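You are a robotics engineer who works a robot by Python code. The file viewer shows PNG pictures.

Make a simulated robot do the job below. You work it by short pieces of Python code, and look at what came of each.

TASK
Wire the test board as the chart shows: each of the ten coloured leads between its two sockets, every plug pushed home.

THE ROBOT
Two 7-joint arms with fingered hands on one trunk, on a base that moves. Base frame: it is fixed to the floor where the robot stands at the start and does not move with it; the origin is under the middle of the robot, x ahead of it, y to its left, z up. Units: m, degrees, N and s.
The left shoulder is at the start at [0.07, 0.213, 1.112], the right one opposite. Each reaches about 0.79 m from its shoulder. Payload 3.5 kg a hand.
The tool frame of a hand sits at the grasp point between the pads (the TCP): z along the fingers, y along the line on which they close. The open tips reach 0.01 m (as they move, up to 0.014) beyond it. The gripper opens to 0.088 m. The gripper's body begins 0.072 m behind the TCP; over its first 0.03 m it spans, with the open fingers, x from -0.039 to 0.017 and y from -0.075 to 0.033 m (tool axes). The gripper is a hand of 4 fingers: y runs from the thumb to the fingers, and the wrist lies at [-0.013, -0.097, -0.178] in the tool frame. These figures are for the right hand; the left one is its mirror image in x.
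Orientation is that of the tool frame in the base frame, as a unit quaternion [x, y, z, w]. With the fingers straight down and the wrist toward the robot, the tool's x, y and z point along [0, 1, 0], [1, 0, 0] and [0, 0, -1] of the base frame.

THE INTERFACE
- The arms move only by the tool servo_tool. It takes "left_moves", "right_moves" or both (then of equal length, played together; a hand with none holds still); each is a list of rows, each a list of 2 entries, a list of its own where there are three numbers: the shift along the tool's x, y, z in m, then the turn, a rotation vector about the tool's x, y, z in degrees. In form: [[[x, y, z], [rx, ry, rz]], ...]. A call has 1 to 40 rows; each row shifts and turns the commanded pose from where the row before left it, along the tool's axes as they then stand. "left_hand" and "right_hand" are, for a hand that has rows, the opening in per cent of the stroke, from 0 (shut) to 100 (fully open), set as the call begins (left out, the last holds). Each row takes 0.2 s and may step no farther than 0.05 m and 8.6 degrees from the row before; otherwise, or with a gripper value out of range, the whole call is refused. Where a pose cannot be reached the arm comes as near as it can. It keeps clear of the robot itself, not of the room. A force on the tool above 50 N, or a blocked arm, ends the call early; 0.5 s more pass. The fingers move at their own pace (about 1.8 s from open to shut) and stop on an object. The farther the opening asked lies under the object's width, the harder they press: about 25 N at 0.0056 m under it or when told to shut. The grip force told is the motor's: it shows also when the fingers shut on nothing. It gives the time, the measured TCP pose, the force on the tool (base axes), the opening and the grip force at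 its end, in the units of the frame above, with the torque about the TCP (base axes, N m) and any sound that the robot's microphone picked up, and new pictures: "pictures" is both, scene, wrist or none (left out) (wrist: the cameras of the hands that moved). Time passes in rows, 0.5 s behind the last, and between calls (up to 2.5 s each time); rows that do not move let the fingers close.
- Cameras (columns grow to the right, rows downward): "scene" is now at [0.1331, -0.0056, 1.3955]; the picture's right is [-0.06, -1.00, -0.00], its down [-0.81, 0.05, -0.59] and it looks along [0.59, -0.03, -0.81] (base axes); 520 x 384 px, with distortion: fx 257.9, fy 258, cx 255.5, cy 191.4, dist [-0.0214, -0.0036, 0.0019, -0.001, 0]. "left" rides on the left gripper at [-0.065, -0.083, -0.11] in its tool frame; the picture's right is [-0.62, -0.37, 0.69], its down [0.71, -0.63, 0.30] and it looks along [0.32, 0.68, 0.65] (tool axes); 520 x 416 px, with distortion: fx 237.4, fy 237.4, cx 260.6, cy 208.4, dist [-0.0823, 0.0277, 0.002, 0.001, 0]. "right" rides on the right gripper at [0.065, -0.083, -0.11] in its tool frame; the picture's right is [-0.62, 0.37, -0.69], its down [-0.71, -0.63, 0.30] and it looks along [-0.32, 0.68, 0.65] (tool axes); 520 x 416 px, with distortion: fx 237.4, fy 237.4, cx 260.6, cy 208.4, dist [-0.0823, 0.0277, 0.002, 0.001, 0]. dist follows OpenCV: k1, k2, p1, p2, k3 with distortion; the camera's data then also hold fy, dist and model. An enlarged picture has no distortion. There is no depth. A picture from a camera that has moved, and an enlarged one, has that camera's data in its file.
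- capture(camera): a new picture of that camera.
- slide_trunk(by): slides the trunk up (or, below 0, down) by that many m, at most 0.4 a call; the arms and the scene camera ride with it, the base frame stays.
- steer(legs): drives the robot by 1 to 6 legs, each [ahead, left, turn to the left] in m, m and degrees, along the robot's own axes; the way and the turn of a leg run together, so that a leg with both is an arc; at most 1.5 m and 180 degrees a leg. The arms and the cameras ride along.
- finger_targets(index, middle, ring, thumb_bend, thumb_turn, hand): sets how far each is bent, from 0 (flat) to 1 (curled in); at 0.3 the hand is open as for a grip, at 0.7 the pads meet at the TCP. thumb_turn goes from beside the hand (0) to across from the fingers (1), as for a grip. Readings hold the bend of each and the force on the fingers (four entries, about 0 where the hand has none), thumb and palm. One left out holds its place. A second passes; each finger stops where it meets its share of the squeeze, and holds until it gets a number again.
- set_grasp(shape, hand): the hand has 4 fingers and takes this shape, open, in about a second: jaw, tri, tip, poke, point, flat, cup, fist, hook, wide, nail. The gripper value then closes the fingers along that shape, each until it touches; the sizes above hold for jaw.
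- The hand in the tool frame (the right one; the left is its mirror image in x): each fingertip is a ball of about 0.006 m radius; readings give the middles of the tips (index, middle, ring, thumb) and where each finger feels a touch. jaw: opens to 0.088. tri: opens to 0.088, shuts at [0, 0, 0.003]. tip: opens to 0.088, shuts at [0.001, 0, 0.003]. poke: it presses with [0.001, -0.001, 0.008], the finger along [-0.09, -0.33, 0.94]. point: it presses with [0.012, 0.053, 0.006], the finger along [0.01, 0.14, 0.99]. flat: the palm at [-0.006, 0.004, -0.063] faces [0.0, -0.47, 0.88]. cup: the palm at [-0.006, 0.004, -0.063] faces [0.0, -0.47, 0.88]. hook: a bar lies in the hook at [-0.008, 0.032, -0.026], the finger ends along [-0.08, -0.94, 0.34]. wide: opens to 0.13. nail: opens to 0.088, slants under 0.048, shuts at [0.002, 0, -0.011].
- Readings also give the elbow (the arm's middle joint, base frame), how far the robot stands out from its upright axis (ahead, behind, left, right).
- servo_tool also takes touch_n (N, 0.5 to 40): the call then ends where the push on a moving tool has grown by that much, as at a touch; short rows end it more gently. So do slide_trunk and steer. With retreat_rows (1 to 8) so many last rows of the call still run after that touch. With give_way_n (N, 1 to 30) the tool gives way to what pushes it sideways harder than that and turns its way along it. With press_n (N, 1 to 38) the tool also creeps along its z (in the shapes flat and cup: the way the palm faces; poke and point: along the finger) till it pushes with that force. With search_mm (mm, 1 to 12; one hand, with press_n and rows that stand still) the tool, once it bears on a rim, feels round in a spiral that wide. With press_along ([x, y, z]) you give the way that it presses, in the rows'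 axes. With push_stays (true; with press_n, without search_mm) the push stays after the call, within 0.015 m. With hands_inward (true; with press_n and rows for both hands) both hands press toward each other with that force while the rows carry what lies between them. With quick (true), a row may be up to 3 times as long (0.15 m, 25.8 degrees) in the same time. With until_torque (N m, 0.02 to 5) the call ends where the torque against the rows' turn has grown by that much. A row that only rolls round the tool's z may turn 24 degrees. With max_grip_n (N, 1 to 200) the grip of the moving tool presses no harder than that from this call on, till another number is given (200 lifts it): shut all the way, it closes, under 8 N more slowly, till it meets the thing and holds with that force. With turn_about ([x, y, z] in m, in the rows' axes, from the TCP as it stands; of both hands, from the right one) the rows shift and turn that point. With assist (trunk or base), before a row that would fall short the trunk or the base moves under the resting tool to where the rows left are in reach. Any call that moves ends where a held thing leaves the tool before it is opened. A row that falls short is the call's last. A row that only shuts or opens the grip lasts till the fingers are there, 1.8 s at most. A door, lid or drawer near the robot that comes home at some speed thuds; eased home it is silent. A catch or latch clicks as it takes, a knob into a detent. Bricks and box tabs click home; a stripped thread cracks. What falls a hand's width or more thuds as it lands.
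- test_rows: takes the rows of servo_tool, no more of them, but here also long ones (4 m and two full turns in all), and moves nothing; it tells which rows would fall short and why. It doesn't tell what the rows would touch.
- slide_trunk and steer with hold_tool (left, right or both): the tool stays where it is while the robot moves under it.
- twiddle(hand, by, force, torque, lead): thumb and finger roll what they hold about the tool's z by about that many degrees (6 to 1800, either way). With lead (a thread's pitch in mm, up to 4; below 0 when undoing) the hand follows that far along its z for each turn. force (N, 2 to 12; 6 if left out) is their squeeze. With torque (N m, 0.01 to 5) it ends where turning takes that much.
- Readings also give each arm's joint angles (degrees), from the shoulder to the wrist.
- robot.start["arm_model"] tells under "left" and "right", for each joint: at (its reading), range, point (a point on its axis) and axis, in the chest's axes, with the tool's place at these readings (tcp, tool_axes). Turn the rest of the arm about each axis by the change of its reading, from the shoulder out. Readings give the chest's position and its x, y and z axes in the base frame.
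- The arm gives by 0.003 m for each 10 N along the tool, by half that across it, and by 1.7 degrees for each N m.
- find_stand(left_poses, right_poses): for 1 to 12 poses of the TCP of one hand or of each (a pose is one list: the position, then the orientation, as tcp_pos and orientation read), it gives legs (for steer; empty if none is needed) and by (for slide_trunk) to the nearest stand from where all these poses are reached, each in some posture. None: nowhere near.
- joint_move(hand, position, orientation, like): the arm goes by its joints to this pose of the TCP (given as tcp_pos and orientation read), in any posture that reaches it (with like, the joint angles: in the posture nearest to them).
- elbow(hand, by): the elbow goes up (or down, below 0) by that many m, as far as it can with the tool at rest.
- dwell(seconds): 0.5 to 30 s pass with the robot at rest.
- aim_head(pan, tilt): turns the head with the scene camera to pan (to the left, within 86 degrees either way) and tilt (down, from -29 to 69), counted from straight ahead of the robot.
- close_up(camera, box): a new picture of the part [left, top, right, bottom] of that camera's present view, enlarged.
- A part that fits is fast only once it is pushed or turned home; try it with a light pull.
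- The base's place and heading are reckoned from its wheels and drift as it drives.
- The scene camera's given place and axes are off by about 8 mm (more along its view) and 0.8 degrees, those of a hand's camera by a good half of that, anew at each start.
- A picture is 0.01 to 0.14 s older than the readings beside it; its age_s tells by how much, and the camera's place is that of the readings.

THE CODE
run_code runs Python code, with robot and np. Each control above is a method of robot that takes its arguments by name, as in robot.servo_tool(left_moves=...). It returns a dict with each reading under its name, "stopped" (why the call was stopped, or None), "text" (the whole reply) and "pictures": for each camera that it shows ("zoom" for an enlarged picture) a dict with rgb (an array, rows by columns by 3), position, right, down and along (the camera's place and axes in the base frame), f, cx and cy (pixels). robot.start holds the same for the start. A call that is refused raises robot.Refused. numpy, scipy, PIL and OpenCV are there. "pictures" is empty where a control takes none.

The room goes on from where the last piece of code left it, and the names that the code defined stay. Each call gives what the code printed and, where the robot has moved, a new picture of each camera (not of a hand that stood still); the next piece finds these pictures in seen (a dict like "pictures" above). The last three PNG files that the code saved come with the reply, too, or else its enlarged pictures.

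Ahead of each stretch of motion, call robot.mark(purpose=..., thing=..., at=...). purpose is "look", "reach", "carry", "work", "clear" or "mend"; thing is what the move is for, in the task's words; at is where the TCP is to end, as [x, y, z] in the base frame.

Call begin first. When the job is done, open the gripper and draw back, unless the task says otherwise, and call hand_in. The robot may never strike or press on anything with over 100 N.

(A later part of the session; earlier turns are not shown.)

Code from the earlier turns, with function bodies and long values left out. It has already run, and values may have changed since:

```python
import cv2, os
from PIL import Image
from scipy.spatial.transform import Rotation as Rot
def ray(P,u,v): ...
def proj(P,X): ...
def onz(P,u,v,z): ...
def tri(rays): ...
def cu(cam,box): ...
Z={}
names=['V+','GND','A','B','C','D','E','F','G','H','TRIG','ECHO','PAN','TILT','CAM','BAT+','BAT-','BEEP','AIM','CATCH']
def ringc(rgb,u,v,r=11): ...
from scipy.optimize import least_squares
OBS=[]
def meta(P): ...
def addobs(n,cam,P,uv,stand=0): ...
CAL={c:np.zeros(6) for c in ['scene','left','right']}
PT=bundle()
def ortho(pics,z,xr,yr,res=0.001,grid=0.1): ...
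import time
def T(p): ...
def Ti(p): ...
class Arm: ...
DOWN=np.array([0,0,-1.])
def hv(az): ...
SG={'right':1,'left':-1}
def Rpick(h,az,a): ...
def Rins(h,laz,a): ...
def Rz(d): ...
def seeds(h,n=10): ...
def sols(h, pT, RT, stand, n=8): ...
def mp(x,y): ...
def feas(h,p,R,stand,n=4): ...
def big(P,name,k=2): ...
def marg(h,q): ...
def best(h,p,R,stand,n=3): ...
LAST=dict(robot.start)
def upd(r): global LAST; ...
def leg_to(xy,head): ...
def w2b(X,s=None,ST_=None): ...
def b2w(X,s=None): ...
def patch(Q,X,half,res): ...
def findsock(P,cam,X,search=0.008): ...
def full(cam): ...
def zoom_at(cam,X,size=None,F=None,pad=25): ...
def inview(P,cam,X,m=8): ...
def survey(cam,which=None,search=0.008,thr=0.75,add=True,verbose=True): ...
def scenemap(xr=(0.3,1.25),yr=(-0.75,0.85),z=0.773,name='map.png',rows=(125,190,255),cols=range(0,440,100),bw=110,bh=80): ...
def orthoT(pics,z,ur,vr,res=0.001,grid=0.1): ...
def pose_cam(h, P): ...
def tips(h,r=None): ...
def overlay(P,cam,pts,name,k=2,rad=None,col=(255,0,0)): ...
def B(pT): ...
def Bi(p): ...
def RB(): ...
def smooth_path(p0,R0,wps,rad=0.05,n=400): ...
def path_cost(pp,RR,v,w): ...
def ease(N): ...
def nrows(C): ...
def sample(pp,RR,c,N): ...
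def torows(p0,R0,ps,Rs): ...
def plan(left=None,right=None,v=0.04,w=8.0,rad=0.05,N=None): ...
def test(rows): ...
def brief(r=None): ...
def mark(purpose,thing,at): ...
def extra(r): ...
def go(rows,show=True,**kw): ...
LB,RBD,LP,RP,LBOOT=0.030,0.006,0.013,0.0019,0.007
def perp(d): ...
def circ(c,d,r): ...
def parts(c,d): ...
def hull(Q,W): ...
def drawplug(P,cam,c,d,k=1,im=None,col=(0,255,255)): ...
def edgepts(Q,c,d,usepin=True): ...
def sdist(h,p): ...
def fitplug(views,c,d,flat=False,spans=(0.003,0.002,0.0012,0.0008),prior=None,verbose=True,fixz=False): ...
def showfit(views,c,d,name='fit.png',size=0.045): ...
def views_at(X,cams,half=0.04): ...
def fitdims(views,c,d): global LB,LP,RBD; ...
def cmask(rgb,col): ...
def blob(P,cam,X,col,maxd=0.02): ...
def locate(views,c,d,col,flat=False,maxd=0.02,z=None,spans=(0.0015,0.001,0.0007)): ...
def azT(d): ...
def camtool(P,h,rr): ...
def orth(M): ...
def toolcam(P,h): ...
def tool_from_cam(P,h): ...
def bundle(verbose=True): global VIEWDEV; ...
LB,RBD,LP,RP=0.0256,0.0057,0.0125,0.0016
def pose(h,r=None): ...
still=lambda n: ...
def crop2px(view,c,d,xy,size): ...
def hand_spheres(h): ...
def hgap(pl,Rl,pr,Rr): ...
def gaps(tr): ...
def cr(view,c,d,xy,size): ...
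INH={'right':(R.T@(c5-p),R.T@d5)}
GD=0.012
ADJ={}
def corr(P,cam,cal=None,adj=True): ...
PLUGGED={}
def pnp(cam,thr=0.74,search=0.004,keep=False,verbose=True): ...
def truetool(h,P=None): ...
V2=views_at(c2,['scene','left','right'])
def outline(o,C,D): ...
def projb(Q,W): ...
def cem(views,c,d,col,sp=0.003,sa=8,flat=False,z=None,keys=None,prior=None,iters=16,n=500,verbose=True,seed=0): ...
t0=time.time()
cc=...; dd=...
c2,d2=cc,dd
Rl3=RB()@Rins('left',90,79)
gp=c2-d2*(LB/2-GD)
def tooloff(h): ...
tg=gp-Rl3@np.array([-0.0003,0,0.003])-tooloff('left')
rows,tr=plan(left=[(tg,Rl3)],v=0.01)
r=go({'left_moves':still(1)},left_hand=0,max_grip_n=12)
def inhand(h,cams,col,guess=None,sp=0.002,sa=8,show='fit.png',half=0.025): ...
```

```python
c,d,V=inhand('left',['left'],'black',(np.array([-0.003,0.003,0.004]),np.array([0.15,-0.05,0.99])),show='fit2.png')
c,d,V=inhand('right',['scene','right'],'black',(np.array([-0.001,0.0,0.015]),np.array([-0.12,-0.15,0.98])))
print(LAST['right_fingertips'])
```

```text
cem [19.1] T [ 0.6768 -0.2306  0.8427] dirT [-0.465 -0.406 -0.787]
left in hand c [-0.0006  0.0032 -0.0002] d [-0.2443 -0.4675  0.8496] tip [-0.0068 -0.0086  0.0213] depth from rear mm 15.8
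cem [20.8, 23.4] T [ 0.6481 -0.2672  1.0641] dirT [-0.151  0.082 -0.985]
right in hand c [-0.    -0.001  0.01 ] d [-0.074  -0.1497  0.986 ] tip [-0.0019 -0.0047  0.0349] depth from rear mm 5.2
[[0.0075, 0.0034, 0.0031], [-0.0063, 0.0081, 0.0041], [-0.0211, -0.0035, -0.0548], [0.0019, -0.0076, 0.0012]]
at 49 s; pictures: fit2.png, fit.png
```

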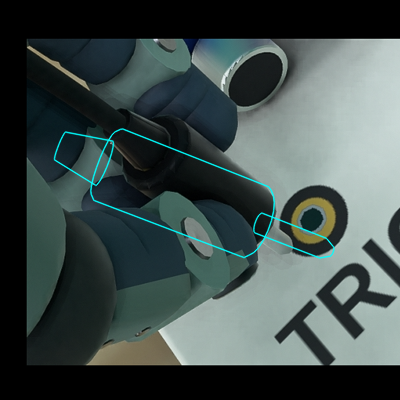

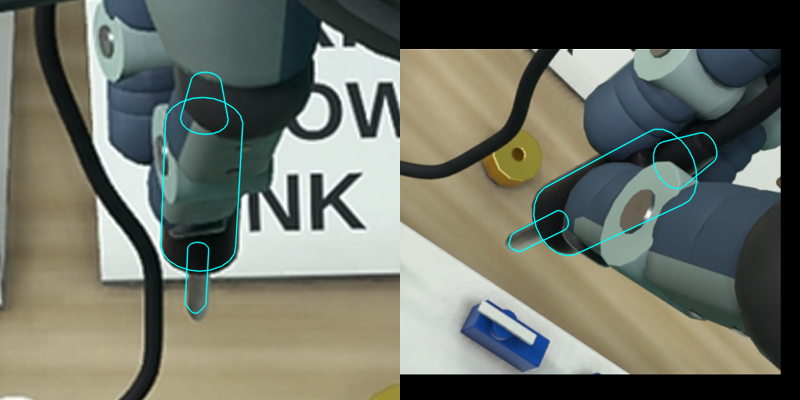

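```python
def Rplug(h,dt,yaw):
    """tool orientation with the held plug pointing straight down; yaw = bench azimuth of tool y"""
    R0=RB()@Rz(yaw)@np.array([[0,1,0],[1,0,0],[0,0,-1.]]).T
    w=R0@dt;ax=np.cross(w,DOWN);ang=np.arctan2(np.linalg.norm(ax),w@DOWN)
    return Rot.from_rotvec(ax/max(np.linalg.norm(ax),1e-9)*ang).as_matrix()@R0
def SK(n): return w2b(PT[n])
INH['right']=(np.array([-0.0005,-0.0005,0.013]),np.array([-0.08,-0.15,0.985]))
def tiptool(h): return INH[h][0]+INH[h][1]*(LB/2+LP)
Ri=Rplug('right',INH['right'][1],8)
pre=SK('BAT-')+[0,0,0.010]-Ri@tiptool('right')
wa=B([0.675,-0.165,0.865])
rows,tr=plan(left=[(wa,Rl3)],right=[(B([0.61,-0.31,0.99]),Ri),(pre+[0,0,0.05],Ri),(pre,Ri)],v=0.03);print(np.round(gaps(tr),3));test(rows)
mark('carry','black lead',pre)
r=go(rows)
print(r['right_fingertips'],r['left_fingertips'])
```

```text
[0.066 0.065 0.048 0.032 0.029 0.037 0.037 0.043 0.058 0.074 0.083 0.086]
TEST: every row is in reach
left fingertips at the last pose, as now bent (base frame): [[0.705, 0.023, 0.864], [0.69, 0.035, 0.863], [0.677, 0.055, 0.912], [0.685, 0.027, 0.863]]
right fingertips at the last pose, as now bent (base frame): [[0.636, -0.122, 0.842], [0.645, -0.134, 0.841], [0.634, -0.159, 0.896], [0.627, -0.132, 0.841]]
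>> left joints allow a turn about the tool's z of: [210.0, -210.0]
>> right joints allow a turn about the tool's z of: [90.0, 0.0]
left T [ 0.6749 -0.1652  0.8662] F [-0.3, 0.0, -0.3] w 0.0026 gf 8.8 q [126.5, 6.3, 15.6, 118.3, 8.0, 28.4, 3.9] elb [ 0.5  -0.05  1.32]
right T [ 0.5785 -0.3034  0.8432] F [0.1, -0.2, -0.3] w 0.0019 gf 6.7 q [113.3, -11.4, 41.8, 128.5, 58.7, 50.0, 41.6] elb [ 0.52 -0.42  1.26]
[[0.0075, 0.0034, 0.0031], [-0.0063, 0.0081, 0.0041], [-0.0211, -0.0035, -0.0548], [0.0019, -0.0076, 0.0012]] [[-0.008, 0.0126, 0.0046], [0.0079, 0.0012, 0.0012], [0.0212, -0.0042, -0.0543], [0.0002, -0.006, 0.0026]]
at 52 s; pictures: scene, right, left
```

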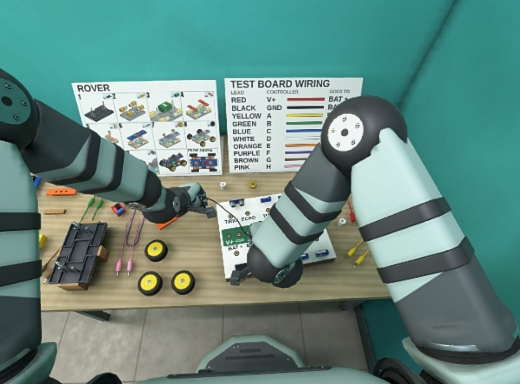

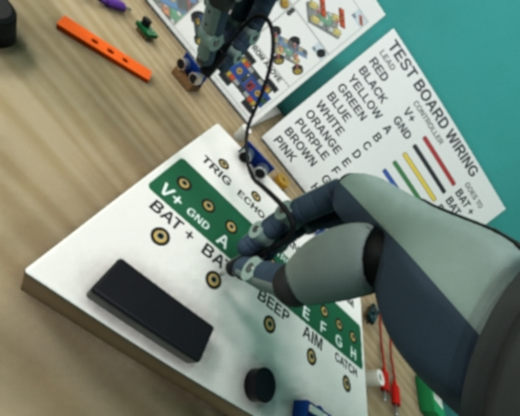

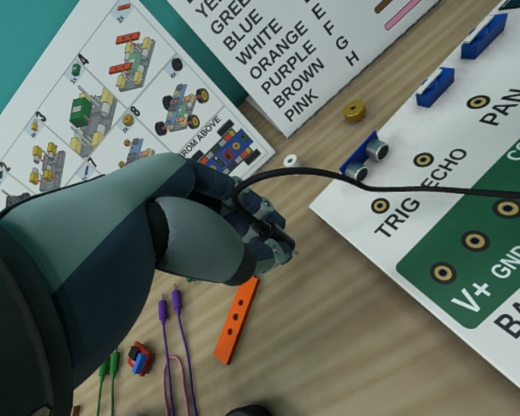

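```python
for cam in SG: pnp(cam)
p,R=truetool('left');c=p+R@np.array([-0.002,0.003,0.005]);d=R@np.array([0.1,-0.1,0.99])
V=views_at(c,['left','right'],half=0.025);showfit(V,c,d,size=0.03)
def camat(h,p,R):
    Q=corr(toolcam(full(h) if h not in CAMM else CAMM[h],h),h,adj=False);Q=dict(Q)
    Q['position']=p+R@Q['position']
    for k in('right','down','along'): Q[k]=R@Q[k]
    return Q
CAMM={h:meta(full(h)) for h in SG}
for yaw in(0,-20,-35,-50):
    Rl=RB()@Rins('left',90+yaw,79);Q=camat('left',wa,Rl);v=SK('BAT-')+[0,0,0.01]-Q['position']
    print(yaw,proj(Q,SK('BAT-')+[0,0,0.01]),'elev',np.degrees(np.arcsin(-v[2]/np.linalg.norm(v))),azT(v),hgap(wa,Rl,*pose('right')))
```

```text
right pnp 7 adj mm [0.  0.7 1.1] deg [-0.01  0.01 -0.01] rms px 0.11
left pnp 6 adj mm [-1.2  0.8 -0.6] deg [0.09 0.01 0.02] rms px 0.16
0 [742.2954 258.0888] elev 59.48747987464377 -97.60133683675846 0.08600140997891043
-20 [577.8566 153.419 ] elev 52.84232847063455 -92.7246493247498 0.10452095216091042
-35 [498.9953 119.1981] elev 48.28117520241268 -92.89565799454365 0.12185291024398871
-50 [436.433  104.4701] elev 44.41133509668893 -94.96083886750121 0.12240831188187708
at 52 s; pictures: fit.png
```

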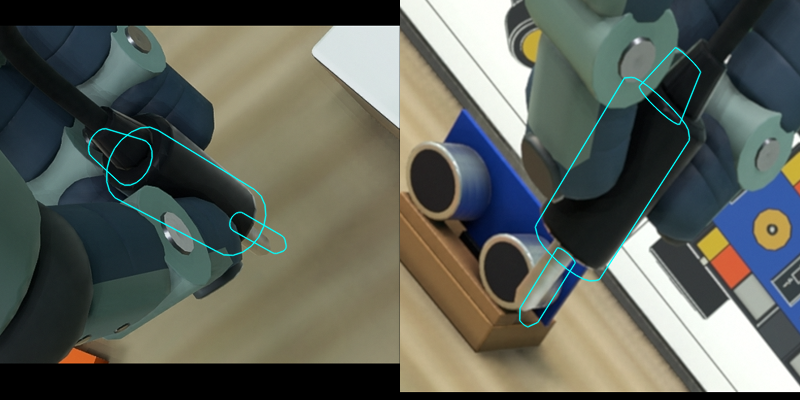

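```python
TIP=LB/2+LP;BOOT=-LB/2-LBOOT
def K(V,c,d,size,L): return [(i,s,np.array(crop2px(V[i],c,d,xy,size)[1])) for i,s,xy in L]
keys=K(V,c,d,0.03,[(0,TIP,(266,246)),(1,TIP,(128,309)),(0,BOOT,(99,118)),(1,BOOT,(308,47))])
c,d=cem(V,c,d,'black',keys=keys);showfit(V,c,d,'fit2.png',size=0.03)
p,R=truetool('left');INH['left']=(R.T@(c-p),R.T@d);print(INH['left'],tiptool('left'),LAST['left_fingertips'])
Rl4=Rplug('left',INH['left'][1],-45)
wa=B([0.655,-0.18,0.86])
Q=camat('left',wa,Rl4);print(proj(Q,SK('BAT-')+[0,0,0.01]))
rows,tr=plan(left=[(wa,Rl4)],v=0.03);print(np.round(gaps(tr),3));test(rows)
```

```text
cem [16.3, 23.6] T [ 0.6788 -0.168   0.863 ] dirT [-0.114 -0.022 -0.993]
(array([-0.0026,  0.0035,  0.0026]), array([ 0.1633, -0.1166,  0.9797])) [0.0015 0.0006 0.0274] [[-0.008, 0.0126, 0.0046], [0.0079, 0.0012, 0.0012], [0.0212, -0.0042, -0.0543], [0.0002, -0.006, 0.0026]]
[436.0549 125.3666]
[0.085 0.087 0.088 0.087 0.09  0.095 0.101 0.102 0.1  ]
TEST: every row is in reach
left fingertips at the last pose, as now bent (base frame): [[0.682, -0.005, 0.858], [0.681, 0.014, 0.857], [0.681, 0.039, 0.909], [0.671, 0.011, 0.857]]
at 52 s; pictures: scene, fit2.png
```

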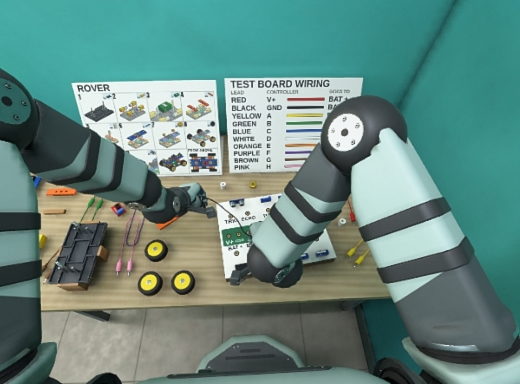

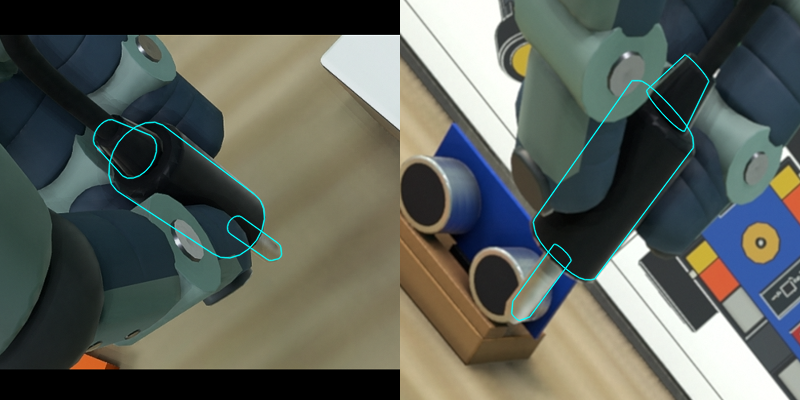

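```python
mark('carry','black lead',wa)
r=go(rows)
c,d,V=inhand('right',['left','right'],'black')
print('tip - socket (bench mm)',RB().T@(c+d*TIP-SK('BAT-'))*1000)
```

```text
>> left joints allow a turn about the tool's z of: [170.0, -250.0]
left T [ 0.6557 -0.1785  0.8601] F [0.4, 0.1, -0.1] w 0.0031 gf 8.6 q [121.1, 16.1, 5.2, 111.0, -28.6, 7.6, -55.0] elb [0.51 0.01 1.28]
right T [ 0.5786 -0.3032  0.8436] F [0.1, 0.0, -0.1] w 0.0019 gf 7.3 q [113.4, -11.4, 41.8, 128.6, 58.7, 50.0, 41.6] elb [ 0.52 -0.42  1.26]
cem [24.6, 17.5] T [ 0.5805 -0.3021  0.8317] dirT [ 0.013  0.032 -0.999]
right in hand c [-0.0003  0.0002  0.0113] d [-0.0535 -0.1295  0.9901] tip [-0.0017 -0.0031  0.0364] depth from rear mm 4.1
tip - socket (bench mm) [1.2831 1.5175 9.8737]
at 54 s; pictures: scene, left, fit.png
```

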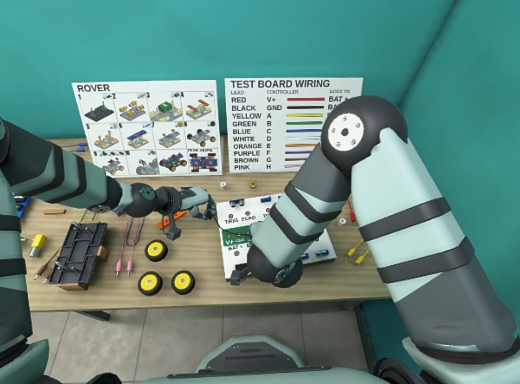

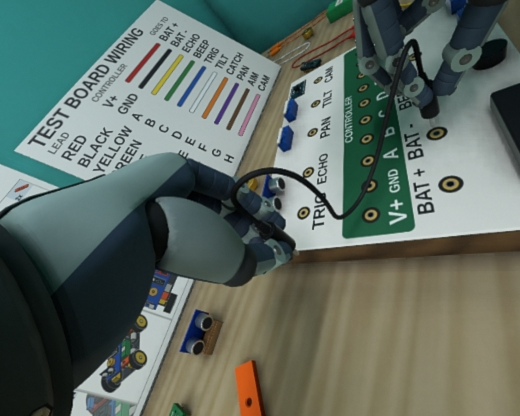

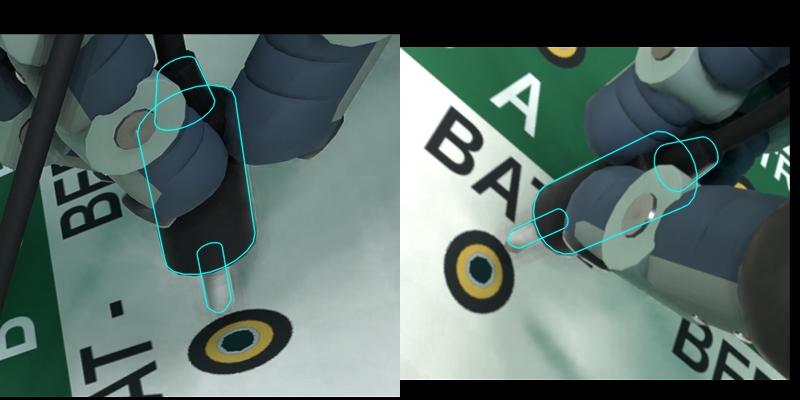

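```python
def aimpose(h,c,d,target):
    """pose (in reading terms) that puts the pin tip at target with the plug upright"""
    p,R=pose(h);tip=c+d*TIP;ax=np.cross(d,DOWN);ang=np.arctan2(np.linalg.norm(ax),d@DOWN)
    Rc=Rot.from_rotvec(ax/max(np.linalg.norm(ax),1e-9)*ang).as_matrix()
    return target+Rc@(p-tip),Rc@R
pg,Rg=aimpose('right',c,d,SK('BAT-')+[0,0,0.001])
rows,tr=plan(right=[(pg+[0,0,0.004],Rg),(pg,Rg)],v=0.005)
mark('carry','black lead',pg)
r=go(rows)
c,d,V=inhand('right',['left','right'],'black',sp=0.001,sa=3)
print('tip - socket (bench mm)',RB().T@(c+d*TIP-SK('BAT-'))*1000)
```

```text
>> right joints allow a turn about the tool's z of: [200.0, 0.0]
left T [ 0.656  -0.1785  0.86  ] F [0.6, 0.5, -0.4] w 0.0031 gf 8.2 q [121.1, 16.1, 5.2, 111.0, -28.6, 7.6, -54.8] elb [0.51 0.01 1.28]
right T [ 0.5789 -0.3037  0.8352] F [0.5, 0.3, 0.3] w 0.0019 gf 6.9 q [112.3, -12.7, 41.5, 126.8, 59.1, 48.1, 40.7] elb [ 0.52 -0.41  1.25]
cem [26.5, 20.6] T [ 0.5799 -0.3027  0.8225] dirT [-0.011 -0.023 -1.   ]
right in hand c [-0.0005  0.0002  0.0116] d [-0.068  -0.1425  0.9875] tip [-0.0022 -0.0034  0.0366] depth from rear mm 3.8
tip - socket (bench mm) [ 0.1176 -0.4573  0.641 ]
at 55 s; pictures: scene, right, fit.png
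```

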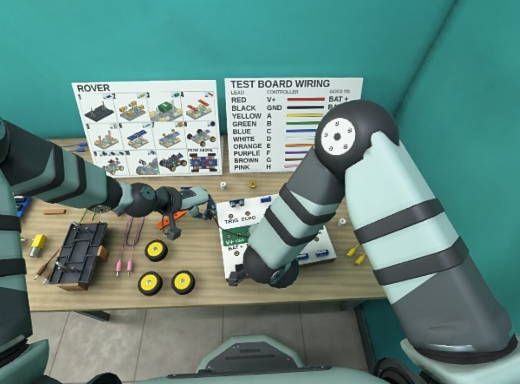

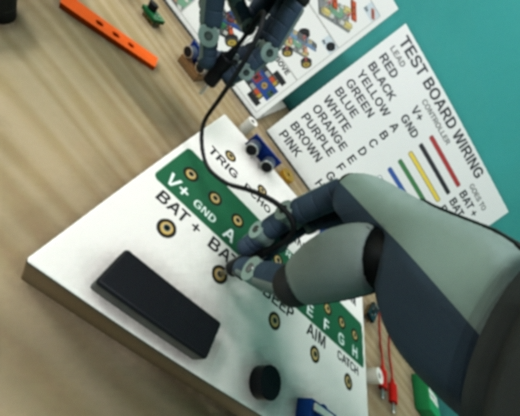

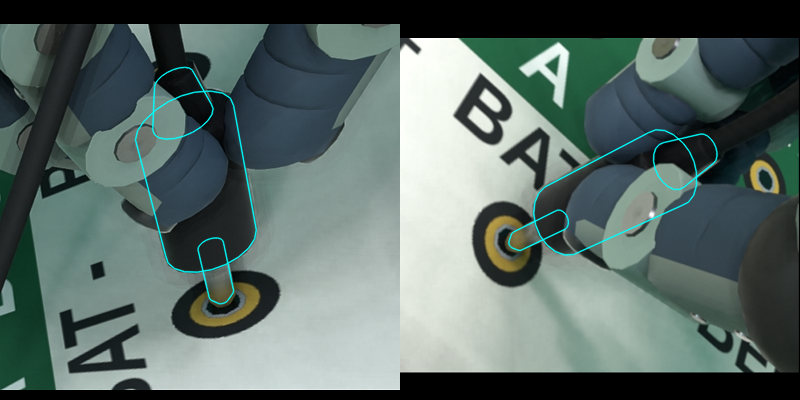

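```python
def line(h,dw,n):
    R=pose(h)[1];s=R.T@np.array(dw)/n;return [[[float(x) for x in s],[0,0,0]]]*n
p0=pose('right')[0]
mark('work','black lead',p0+[0,0,-0.013])
r=go({'right_moves':line('right',RB()@np.array([0,0.0003,-0.0135]),9)},touch_n=6)
print('moved',(pose('right')[0]-p0)*1000,r['right_fingertips'],r['right_finger forces'])
c,d,V=inhand('right',['left','right'],'black',sp=0.001,sa=3)
print('tip - socket (bench mm)',RB().T@(c+d*TIP-SK('BAT-'))*1000)
```

```text
STOPPED: stopped in row 9 (right hand): the force on the tool changed by as much as was asked; the commanded pose now lies on the row's line, as far along as the tool got
>> right joints allow a turn about the tool's z of: [200.0, 0.0]
>> stopped in row 9 (right hand): the force on the tool changed by as much as was asked; the commanded pose now lies on the row's line, as far along as the tool got
left T [ 0.6558 -0.1785  0.86  ] F [0.2, 0.0, 0.0] w 0.0032 gf 8.4 q [121.0, 16.1, 5.2, 111.0, -28.6, 7.6, -54.8] elb [0.51 0.01 1.28]
right T [ 0.5775 -0.3022  0.827 ] F [-0.3, 0.3, 0.2] w 0.0023 gf 7.4 q [108.5, -10.5, 42.7, 125.3, 61.6, 49.9, 38.7] elb [ 0.53 -0.42  1.23]
moved [-1.7  1.  -8.2] [[0.0075, 0.0034, 0.0031], [-0.0063, 0.0081, 0.0041], [-0.0211, -0.0035, -0.0548], [0.0019, -0.0076, 0.0012]] [4.0, 7.5, 0.0, 0.0, 6.8, 0.1]
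cem [22.6, 17.1] T [ 0.5799 -0.3027  0.8138] dirT [ 0.002 -0.029 -1.   ]
right in hand c [-0.0005  0.0001  0.0114] d [-0.0766 -0.1311  0.9884] tip [-0.0025 -0.0032  0.0364] depth from rear mm 3.9
tip - socket (bench mm) [ 0.4817 -0.669  -8.0827]
at 57 s; pictures: scene, right, fit.png
```

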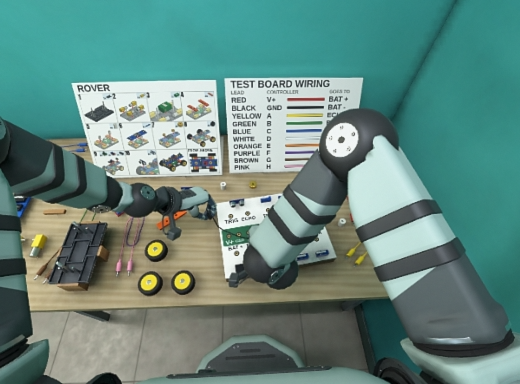

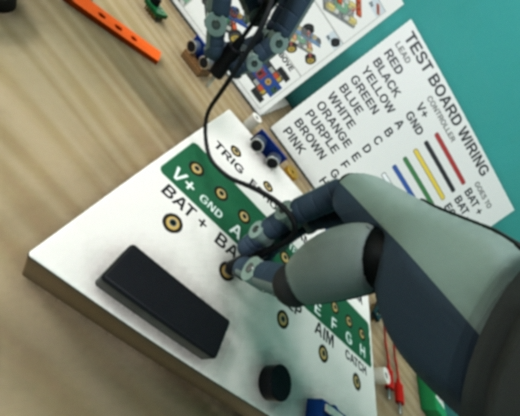

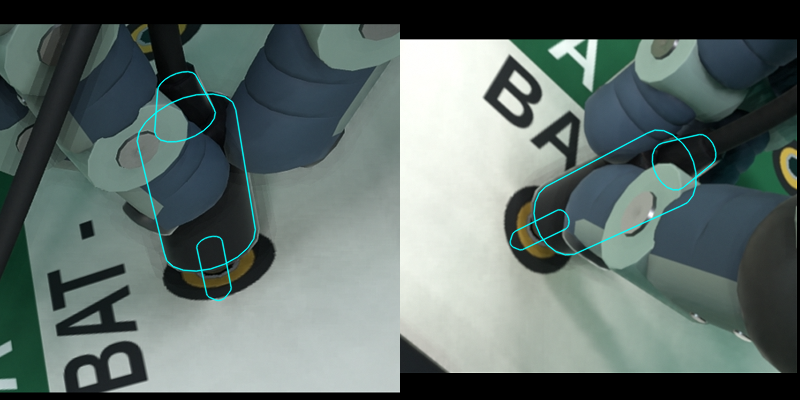

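```python
p0,R=pose('right')
r=go({'right_moves':still(7)},press_n=12,press_along=[float(x) for x in R.T@DOWN],max_grip_n=16)
print('moved',(pose('right')[0]-p0)*1000,r['right_fingertips'],r['right_finger forces'])
c,d,V=inhand('right',['left','right'],'black',sp=0.001,sa=3)
print('tip - socket (bench mm)',RB().T@(c+d*TIP-SK('BAT-'))*1000)
```

```text
>> right joints allow a turn about the tool's z of: [210.0, 0.0]
>> heard: snap
left T [ 0.6554 -0.1785  0.8603] F [0.3, -0.5, -0.3] w 0.0032 gf 7.8 q [121.0, 16.1, 5.2, 110.9, -28.6, 7.6, -54.8] elb [0.51 0.01 1.28]
right T [ 0.5777 -0.3029  0.8211] F [0.1, -1.2, 8.0] w 0.0016 gf 16.1 q [107.3, -10.8, 41.8, 124.4, 61.2, 50.9, 38.5] elb [ 0.53 -0.42  1.23]
moved [ 0.4 -0.6 -5.9] [[0.007, 0.0038, 0.0036], [-0.0066, 0.0096, 0.004], [-0.0211, -0.0035, -0.0548], [0.0017, -0.007, 0.002]] [12.0, 17.8, 0.1, 0.1, 16.8, 0.1]
cem [14.5, 14.1] T [ 0.5807 -0.3036  0.8048] dirT [ 0.026 -0.143 -0.989]
right in hand c [-0.0016  0.0001  0.0146] d [-0.194  -0.1273  0.9727] tip [-0.0065 -0.0031  0.0392] depth from rear mm 1.0
tip - socket (bench mm) [  1.8577  -4.426  -16.79  ]
at 59 s; pictures: scene, right, fit.png
```

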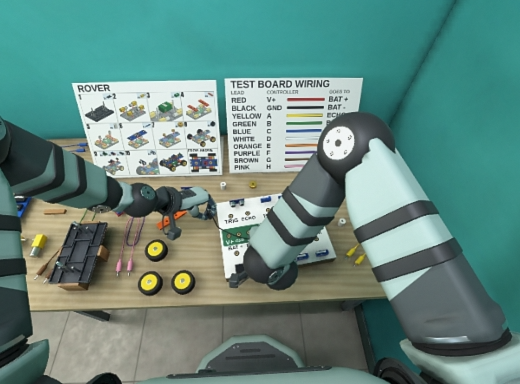

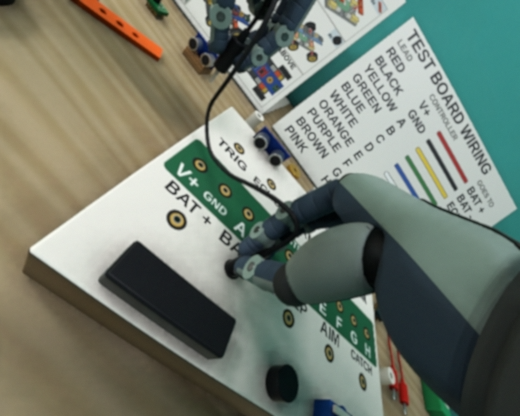

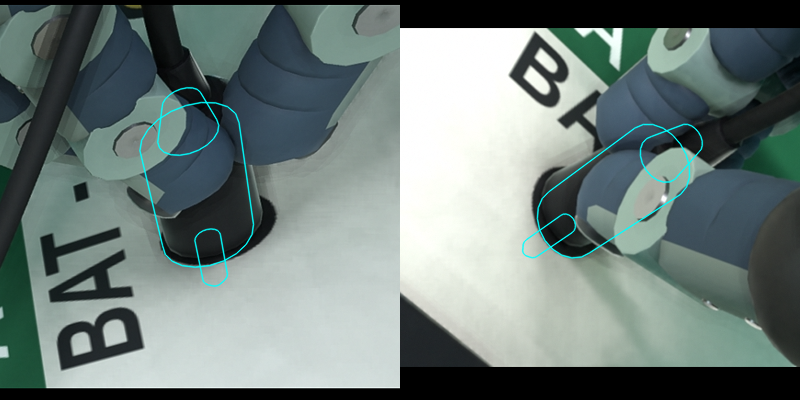

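```python
p0,R=pose('right')
r=go({'right_moves':line('right',[0,0,0.001],2)+still(3)})
print('moved',(pose('right')[0]-p0)*1000)
```

```text
>> right joints allow a turn about the tool's z of: [210.0, 0.0]
left T [ 0.6554 -0.1784  0.8603] F [0.0, -0.2, -1.2] w 0.0032 gf 8.8 q [120.9, 16.1, 5.2, 110.9, -28.6, 7.6, -54.8] elb [0.51 0.01 1.28]
right T [ 0.5778 -0.303   0.8211] F [-2.1, -0.8, 6.3] w 0.0014 gf 16.0 q [107.4, -10.7, 41.8, 124.4, 60.9, 50.8, 38.2] elb [ 0.53 -0.42  1.23]
moved [0.1 0.  0. ]
at 60 s; pictures: scene
```

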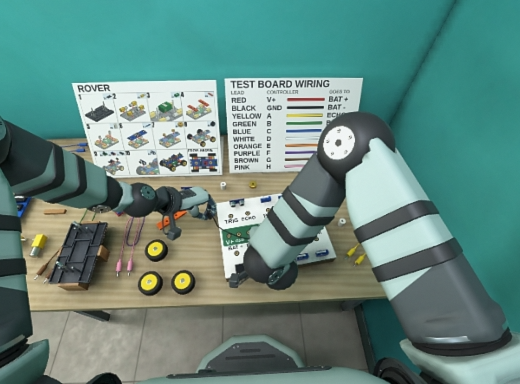

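```python
r=go({'right_moves':line('right',[0,0,0.0038],3)+still(3)})
print('moved',(pose('right')[0]-p0)*1000)
```

```text
>> right joints allow a turn about the tool's z of: [200.0, 0.0]
left T [ 0.6558 -0.1782  0.8602] F [-0.4, -0.3, -0.2] w 0.0032 gf 8.4 q [121.0, 16.1, 5.2, 111.0, -28.6, 7.6, -54.8] elb [0.51 0.01 1.28]
right T [ 0.5771 -0.3023  0.8208] F [-1.4, 1.1, -1.4] w 0.0013 gf 12.5 q [107.7, -10.8, 42.0, 124.7, 61.1, 50.5, 38.5] elb [ 0.53 -0.42  1.23]
moved [-0.8  0.4 -0.3]
at 62 s; pictures: scene
```

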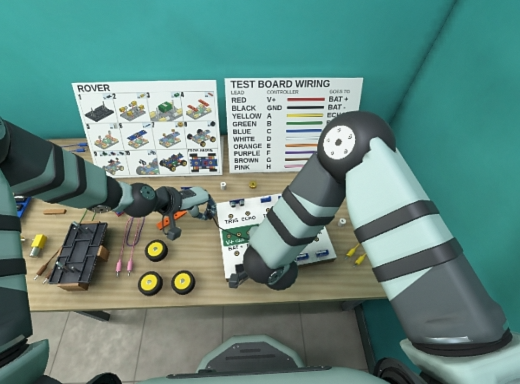

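```python
PLUGGED['BAT-']='black'
p,R=pose('right')
Rw=RB()@Rins('right',-90+45,79);wb=B([0.695,-0.39,0.865])
Ri=Rplug('left',INH['left'][1],-35)
pre=SK('GND')+[0,0,0.008]-Ri@tiptool('left')
rows,tr=plan(right=[(p+RB()@np.array([0,-0.02,0.012]),R),(p+RB()@np.array([0.02,-0.06,0.04]),R),(wb,Rw)],left=[(pose('left')[0]+RB()@np.array([-0.01,-0.03,0]),None),(pre+[0,0,0.025],Ri),(pre,Ri)],v=0.02,rad=0.02)
print(np.round(gaps(tr),3));print(proj(camat('right',wb,Rw),SK('GND')))
for k in rows: rows[k]=still(3)+rows[k]
test(rows)
mark('carry','black lead',pre)
r=go(rows,right_hand=30)
print(r['left_fingertips'])
c,d,V=inhand('left',['left','right'],'black',sp=0.001,sa=4)
print('tip - socket (bench mm)',RB().T@(c+d*TIP-SK('GND'))*1000)
```

```text
[0.105 0.106 0.105 0.103 0.101 0.095 0.086 0.081 0.084 0.094 0.101 0.103]
[112.2047 145.799 ]
TEST: every row is in reach
left fingertips at the last pose, as now bent (base frame): [[0.676, -0.085, 0.831], [0.671, -0.066, 0.829], [0.668, -0.042, 0.881], [0.662, -0.072, 0.828]]
right fingertips at the last pose, as now bent (base frame): [[0.766, -0.178, 0.865], [0.782, -0.18, 0.86], [0.797, -0.202, 0.916], [0.766, -0.188, 0.864]]
>> left joints allow a turn about the tool's z of: [170.0, -250.0]
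>> right joints allow a turn about the tool's z of: [140.0, -200.0]
left T [ 0.6243 -0.2576  0.8312] F [-0.1, 0.4, 0.6] w 0.0031 gf 8.4 q [116.2, 4.4, 15.6, 117.0, -17.5, 31.1, -38.5] elb [ 0.52 -0.05  1.27]
right T [ 0.6938 -0.3924  0.8656] F [-0.2, 0.4, -1.3] w 0.0284 gf 0.0 q [116.0, 27.8, 26.8, 99.9, -1.1, -7.2, -57.4] elb [ 0.5  -0.62  1.26]
[[-0.0075, 0.0124, 0.0029], [0.0074, 0.0005, 0.0015], [0.0212, -0.0042, -0.0543], [0.0002, -0.0052, 0.0021]]
cem [12.0, 20.8] T [ 0.6267 -0.2591  0.8266] dirT [ 0.088 -0.141 -0.986]
left in hand c [0.0003 0.0018 0.004 ] d [0.099  0.0411 0.9942] tip [0.0028 0.0029 0.0292] depth from rear mm 10.9
tip - socket (bench mm) [ 1.4313 -3.278   5.0749]
at 66 s; pictures: scene, right, left, fit.png
```

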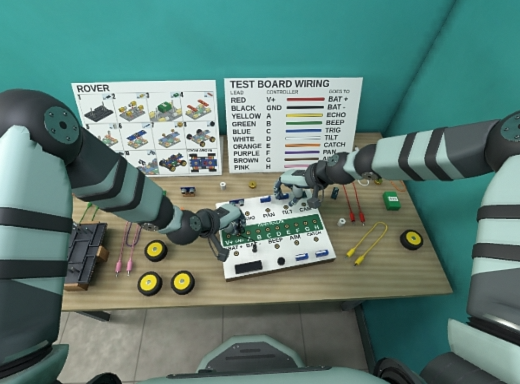

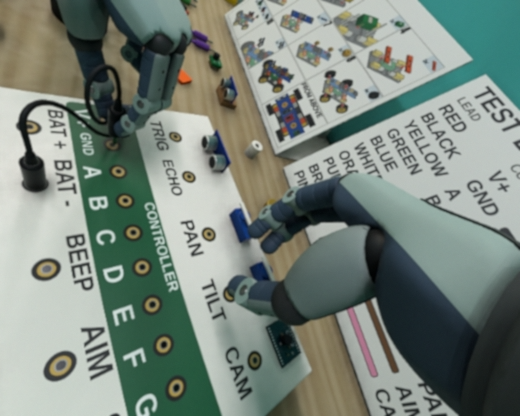

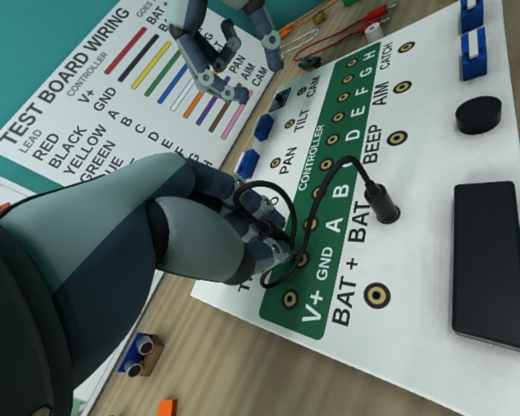

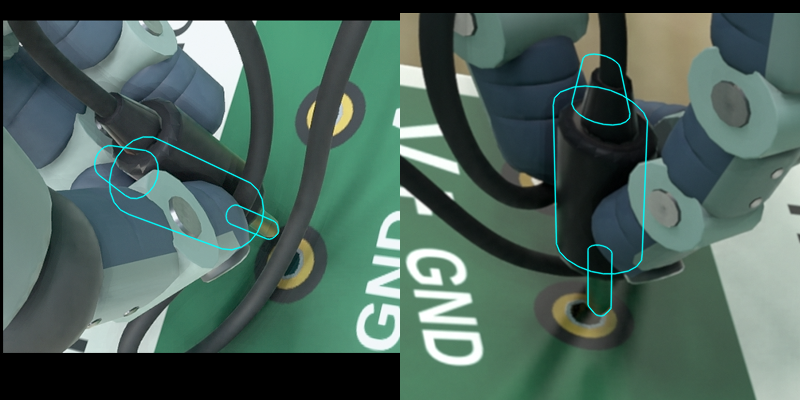

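```python
V=[('left',cu('left',[220,165,350,305])),('right',cu('right',[10,55,160,190]))]
Image.fromarray(np.hstack([(255*(P['rgb']/255.)**0.75).astype(np.uint8) for _,P in V])).resize((1560,626),Image.BICUBIC).save('a.png')
Z['a']=zoom_at('scene',SK('GND')+[0,0,0.02],size=87);big(Z['a'],'b.png')
```

```text
at 66 s; pictures: a.png, b.png
```

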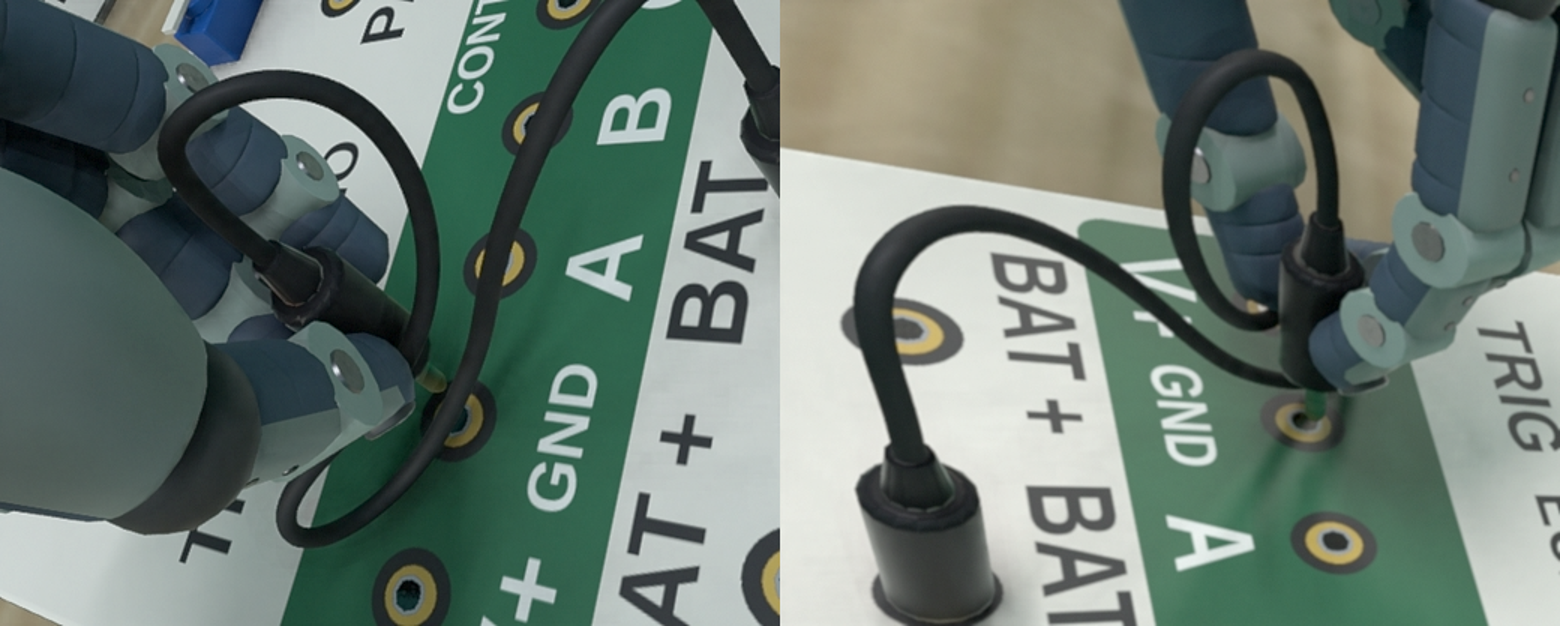

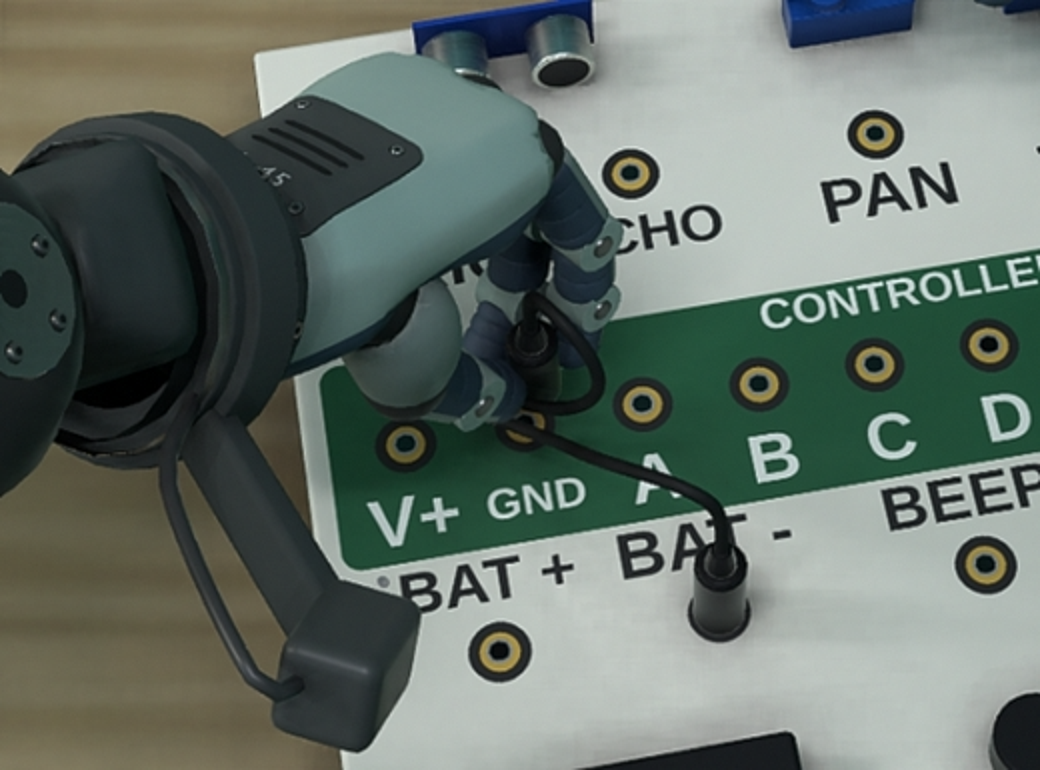

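```python
Qa,Qb=corr(V[0][1],'left'),corr(V[1][1],'right')
def dens(t,n=200):
    t=np.array(t,float);return np.array([np.interp(np.linspace(0,len(t)-1,n),range(len(t)),t[:,k]) for k in(0,1)]).T
def match(ta,tb):
    tai=dens(ta)/1.5
    for q in np.array(tb)/1.5:
        rs=[tri([ray(Qa,*p),ray(Qb,*q)]) for p in tai];j=int(np.argmin([r[1][0] for r in rs]));print(np.round(RB().T@(rs[j][0]-SK('GND'))*1000,0),round(rs[j][1][0]*1000,1),end=' | ')
    print()
match([(620,10),(560,110),(510,220),(490,300),(470,380),(430,450),(385,510),(320,535),(288,510)],[(230,222),(300,255),(370,305),(440,360),(500,380)])
match([(325,460),(415,345),(428,260),(400,170),(340,100),(270,82)],[(420,90),(395,190),(415,280),(465,320),(500,315)])
keys=[(0,TIP,np.array([443,389])/1.5),(1,TIP,np.array([535,421])/1.5),(0,BOOT,np.array([263,257])/1.5),(1,BOOT,np.array([548,222])/1.5)]
tip,e=tri([ray(Qa,*keys[0][2]),ray(Qb,*keys[1][2])]);bt,e2=tri([ray(Qa,*keys[2][2]),ray(Qb,*keys[3][2])]);print(e,e2,np.linalg.norm(tip-bt))
d=(tip-bt)/np.linalg.norm(tip-bt);c,d=cem(V,tip-d*TIP,d,'black',keys=keys,sp=0.0007,sa=2);showfit(V,c,d,size=0.03)
print('tip - socket (bench mm)',RB().T@(c+d*TIP-SK('GND'))*1000)
p,R=truetool('left');INH['left']=(R.T@(c-p),R.T@d);print(INH['left'])
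```

```text
[-38. -21.  55.] 0.0 | [-31. -16.  47.] 0.0 | [-23. -11.  35.] 0.0 | [-14.  -7.  21.] 0.0 | [-4.  2.  8.] 0.1 | 
[-19. -14.  78.] 0.3 | [-21. -17.  63.] 0.0 | [-18. -11.  42.] 0.2 | [-12. -17.  42.] 0.0 | [ -8. -23.  51.] 0.0 | 
[np.float64(4.574672856421006e-05), np.float64(4.5746728564249504e-05)] [np.float64(0.00015507063466863543), np.float64(0.00015507063466873528)] 0.04861566528100138
cem [16.5, 18.4] T [ 0.6271 -0.2625  0.8284] dirT [ 0.045 -0.019 -0.999]
tip - socket (bench mm) [ 0.6559 -3.6276  6.6075]
(array([-0.0026,  0.0043,  0.0029]), array([ 0.1739, -0.0656,  0.9826]))
at 66 s; pictures: fit.png
```

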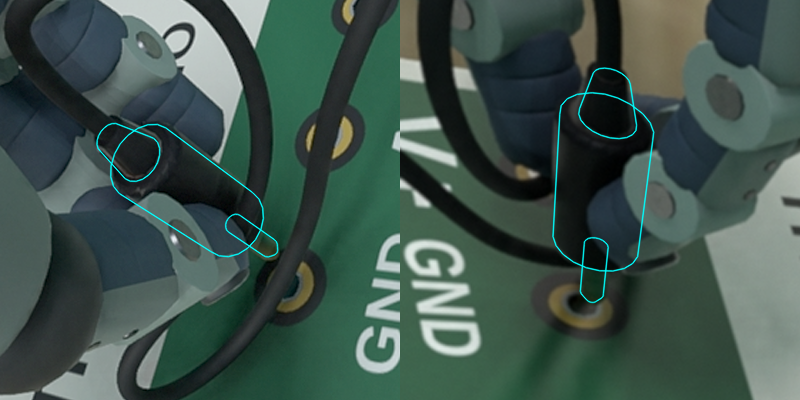

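```python
Qs=corr(Z['a'],'scene')
def match2(Q1,t1,Q2,t2,ref):
    ti=dens(t1)
    for q in t2:
        rs=[tri([ray(Q1,*p),ray(Q2,*q)]) for p in ti];j=int(np.argmin([r[1][0] for r in rs]));print(np.round(RB().T@(rs[j][0]-ref)*1000,0),round(rs[j][1][0]*1000,1),end=' | ')
    print()
ts=np.array([(718,510),(690,492),(640,470),(590,453),(545,440),(505,425)])/2
tl=np.array([(620,10),(560,110),(510,220),(490,300),(470,380),(430,450),(385,510),(320,535),(288,510)])/1.5
trr=np.array([(95,320),(110,255),(160,220),(230,222),(300,255),(370,305),(440,360),(500,380)])/1.5
match2(Qa,tl,Qs,ts,SK('GND'));match2(Qb,trr,Qs,ts,SK('GND'))
print([np.round(RB().T@(onz(Qa,*(np.array(p)/1.5),SK('GND')[2]+0.0015)-SK('GND'))*1000) for p in [(430,450),(385,510),(320,535),(288,510),(300,480),(325,460)]])
print(np.round((tips('left')+tooloff('left')-SK('GND'))@RB()*1000))
```

```text
[-42. -42.  52.] 4.0 | [-44. -37.  58.] 1.2 | [-38. -27.  55.] 0.0 | [-28. -16.  43.] 0.0 | [-14.  -5.  20.] 0.1 | [-4.  4.  8.] 0.0 | 
[-48. -42.  56.] 0.6 | [-46. -37.  61.] 0.0 | [-40. -27.  59.] 0.0 | [-30. -16.  46.] 0.0 | [-14.  -5.  19.] 0.0 | [-4.  4.  7.] 0.4 | 
[array([1., 6., 1.]), array([ 5., 18.,  1.]), array([15., 26.,  1.]), array([24., 24.,  1.]), array([24., 19.,  1.]), array([21., 14.,  1.])]
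[[  3. -12.  34.]
 [  2.   7.  31.]
 [  6.  32.  83.]
 [ -7.   5.  31.]]
at 66 s; pictures: none, as the robot has not moved
```

```python
def enter(h,c,d,sock,col,depth=0.0075):
    pg,Rg=aimpose(h,c,d,SK(sock))
    hgt=(c+d*TIP-SK(sock))[2]
    rows,tr=plan(**{h:[(pg+[0,0,min(0.003,hgt*0.6)],Rg),(pg+[0,0,-depth],Rg)]},v=0.003,rad=0.002)
    mark('work',col+' lead',pg+[0,0,-LP])
    r=go(rows,show=False,touch_n=4.5)
    sunk=(pg-pose(h)[0])[2];print('rows',len(rows[h+'_moves']),'tip depth mm',round(sunk*1000,1),'F',r[h+'_contact_force'])
    return sunk,pg
def home(h,f=12,grip=16,n=6):
    p0,R=pose(h)
    r=go({h+'_moves':still(n)},show=False,press_n=f,press_along=[float(x) for x in R.T@DOWN],max_grip_n=grip)
    print('pressed mm',np.round((pose(h)[0]-p0)*1000,1),'F',r[h+'_contact_force'],r[h+'_fingertips'])
    return 'snap' in r['text']
sunk,pg=enter('left',c,d,'GND','black')
if sunk>0.005: print(home('left'))
cc=SK('GND')+[0,0,LB/2];V=views_at(cc,['scene','left','right'],half=0.025);showfit(V,cc,DOWN,size=0.03)
```

```text
>> left joints allow a turn about the tool's z of: [190.0, -150.0]
rows 9 tip depth mm 6.5 F [-1.1, -0.1, 3.1]
>> left joints allow a turn about the tool's z of: [190.0, -150.0]
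pressed mm [-0.7  0.5 -2.5] F [-3.7, 0.7, 11.4] [[-0.0077, 0.0134, 0.0041], [0.0081, -0.0022, 0.0004], [0.0212, -0.0042, -0.0543], [-0.0002, -0.0029, 0.0014]]
False
at 70 s; pictures: scene, left, fit.png
```

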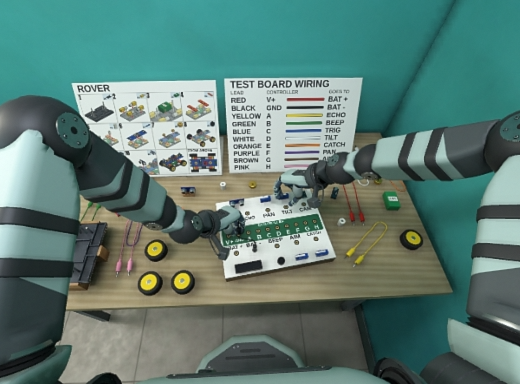

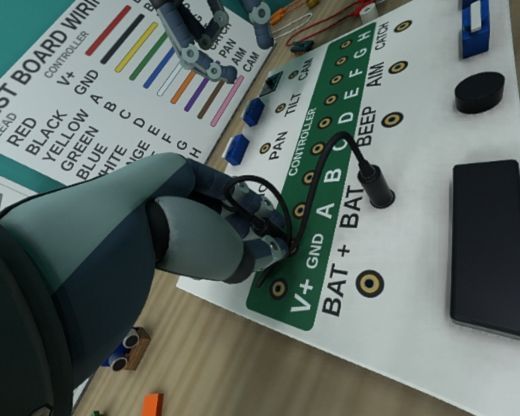

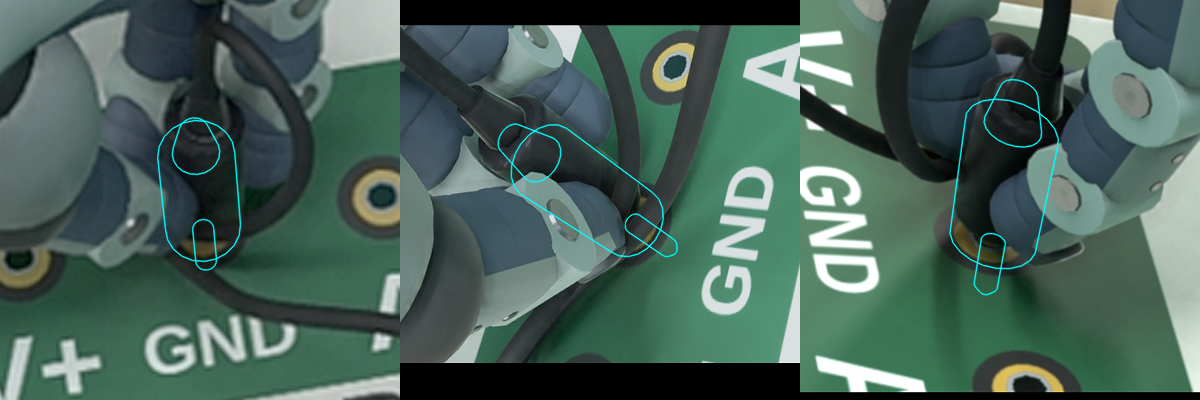

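```python
p0,R=pose('left')
mark('mend','black lead',p0)
r=go({'left_moves':line('left',np.array([0.0012,0,0.0055]),3)},show=False)
print(r['left_contact_force'])
r=go({'left_moves':still(2)},left_hand=24)
print(r['left_fingertips'])
for cam in SG: pnp(cam)
cc=SK('GND')+[0,0,LB/2+0.004];V=views_at(cc,['scene','left','right'],half=0.025);showfit(V,cc,DOWN,size=0.03)
```

```text
>> left joints allow a turn about the tool's z of: [190.0, -150.0]
[-3.6, -0.6, 1.7]
>> left joints allow a turn about the tool's z of: [190.0, -150.0]
left T [ 0.6262 -0.2551  0.8172] F [-1.1, -0.2, 0.5] w 0.0236 gf 0.1 q [114.4, 3.7, 15.4, 114.3, -16.2, 28.5, -36.6] elb [ 0.53 -0.06  1.26]
right T [ 0.6941 -0.3926  0.8658] F [0.1, 0.6, 0.3] w 0.0284 gf 0.0 q [116.1, 27.8, 26.8, 100.0, -1.1, -7.0, -57.4] elb [ 0.5  -0.62  1.26]
[[-0.0066, 0.0162, 0.0028], [0.0072, 0.0173, 0.0029], [0.0206, -0.0062, -0.0456], [0.0002, -0.0201, 0.0029]]
right pnp 13 adj mm [-0.4 -0.2  1.1] deg [ 0.01  0.04 -0.06] rms px 0.19
left pnp 11 adj mm [ 1.1 -0.3  0.2] deg [0.05 0.02 0.01] rms px 0.23
at 72 s; pictures: scene, left, fit.png
```

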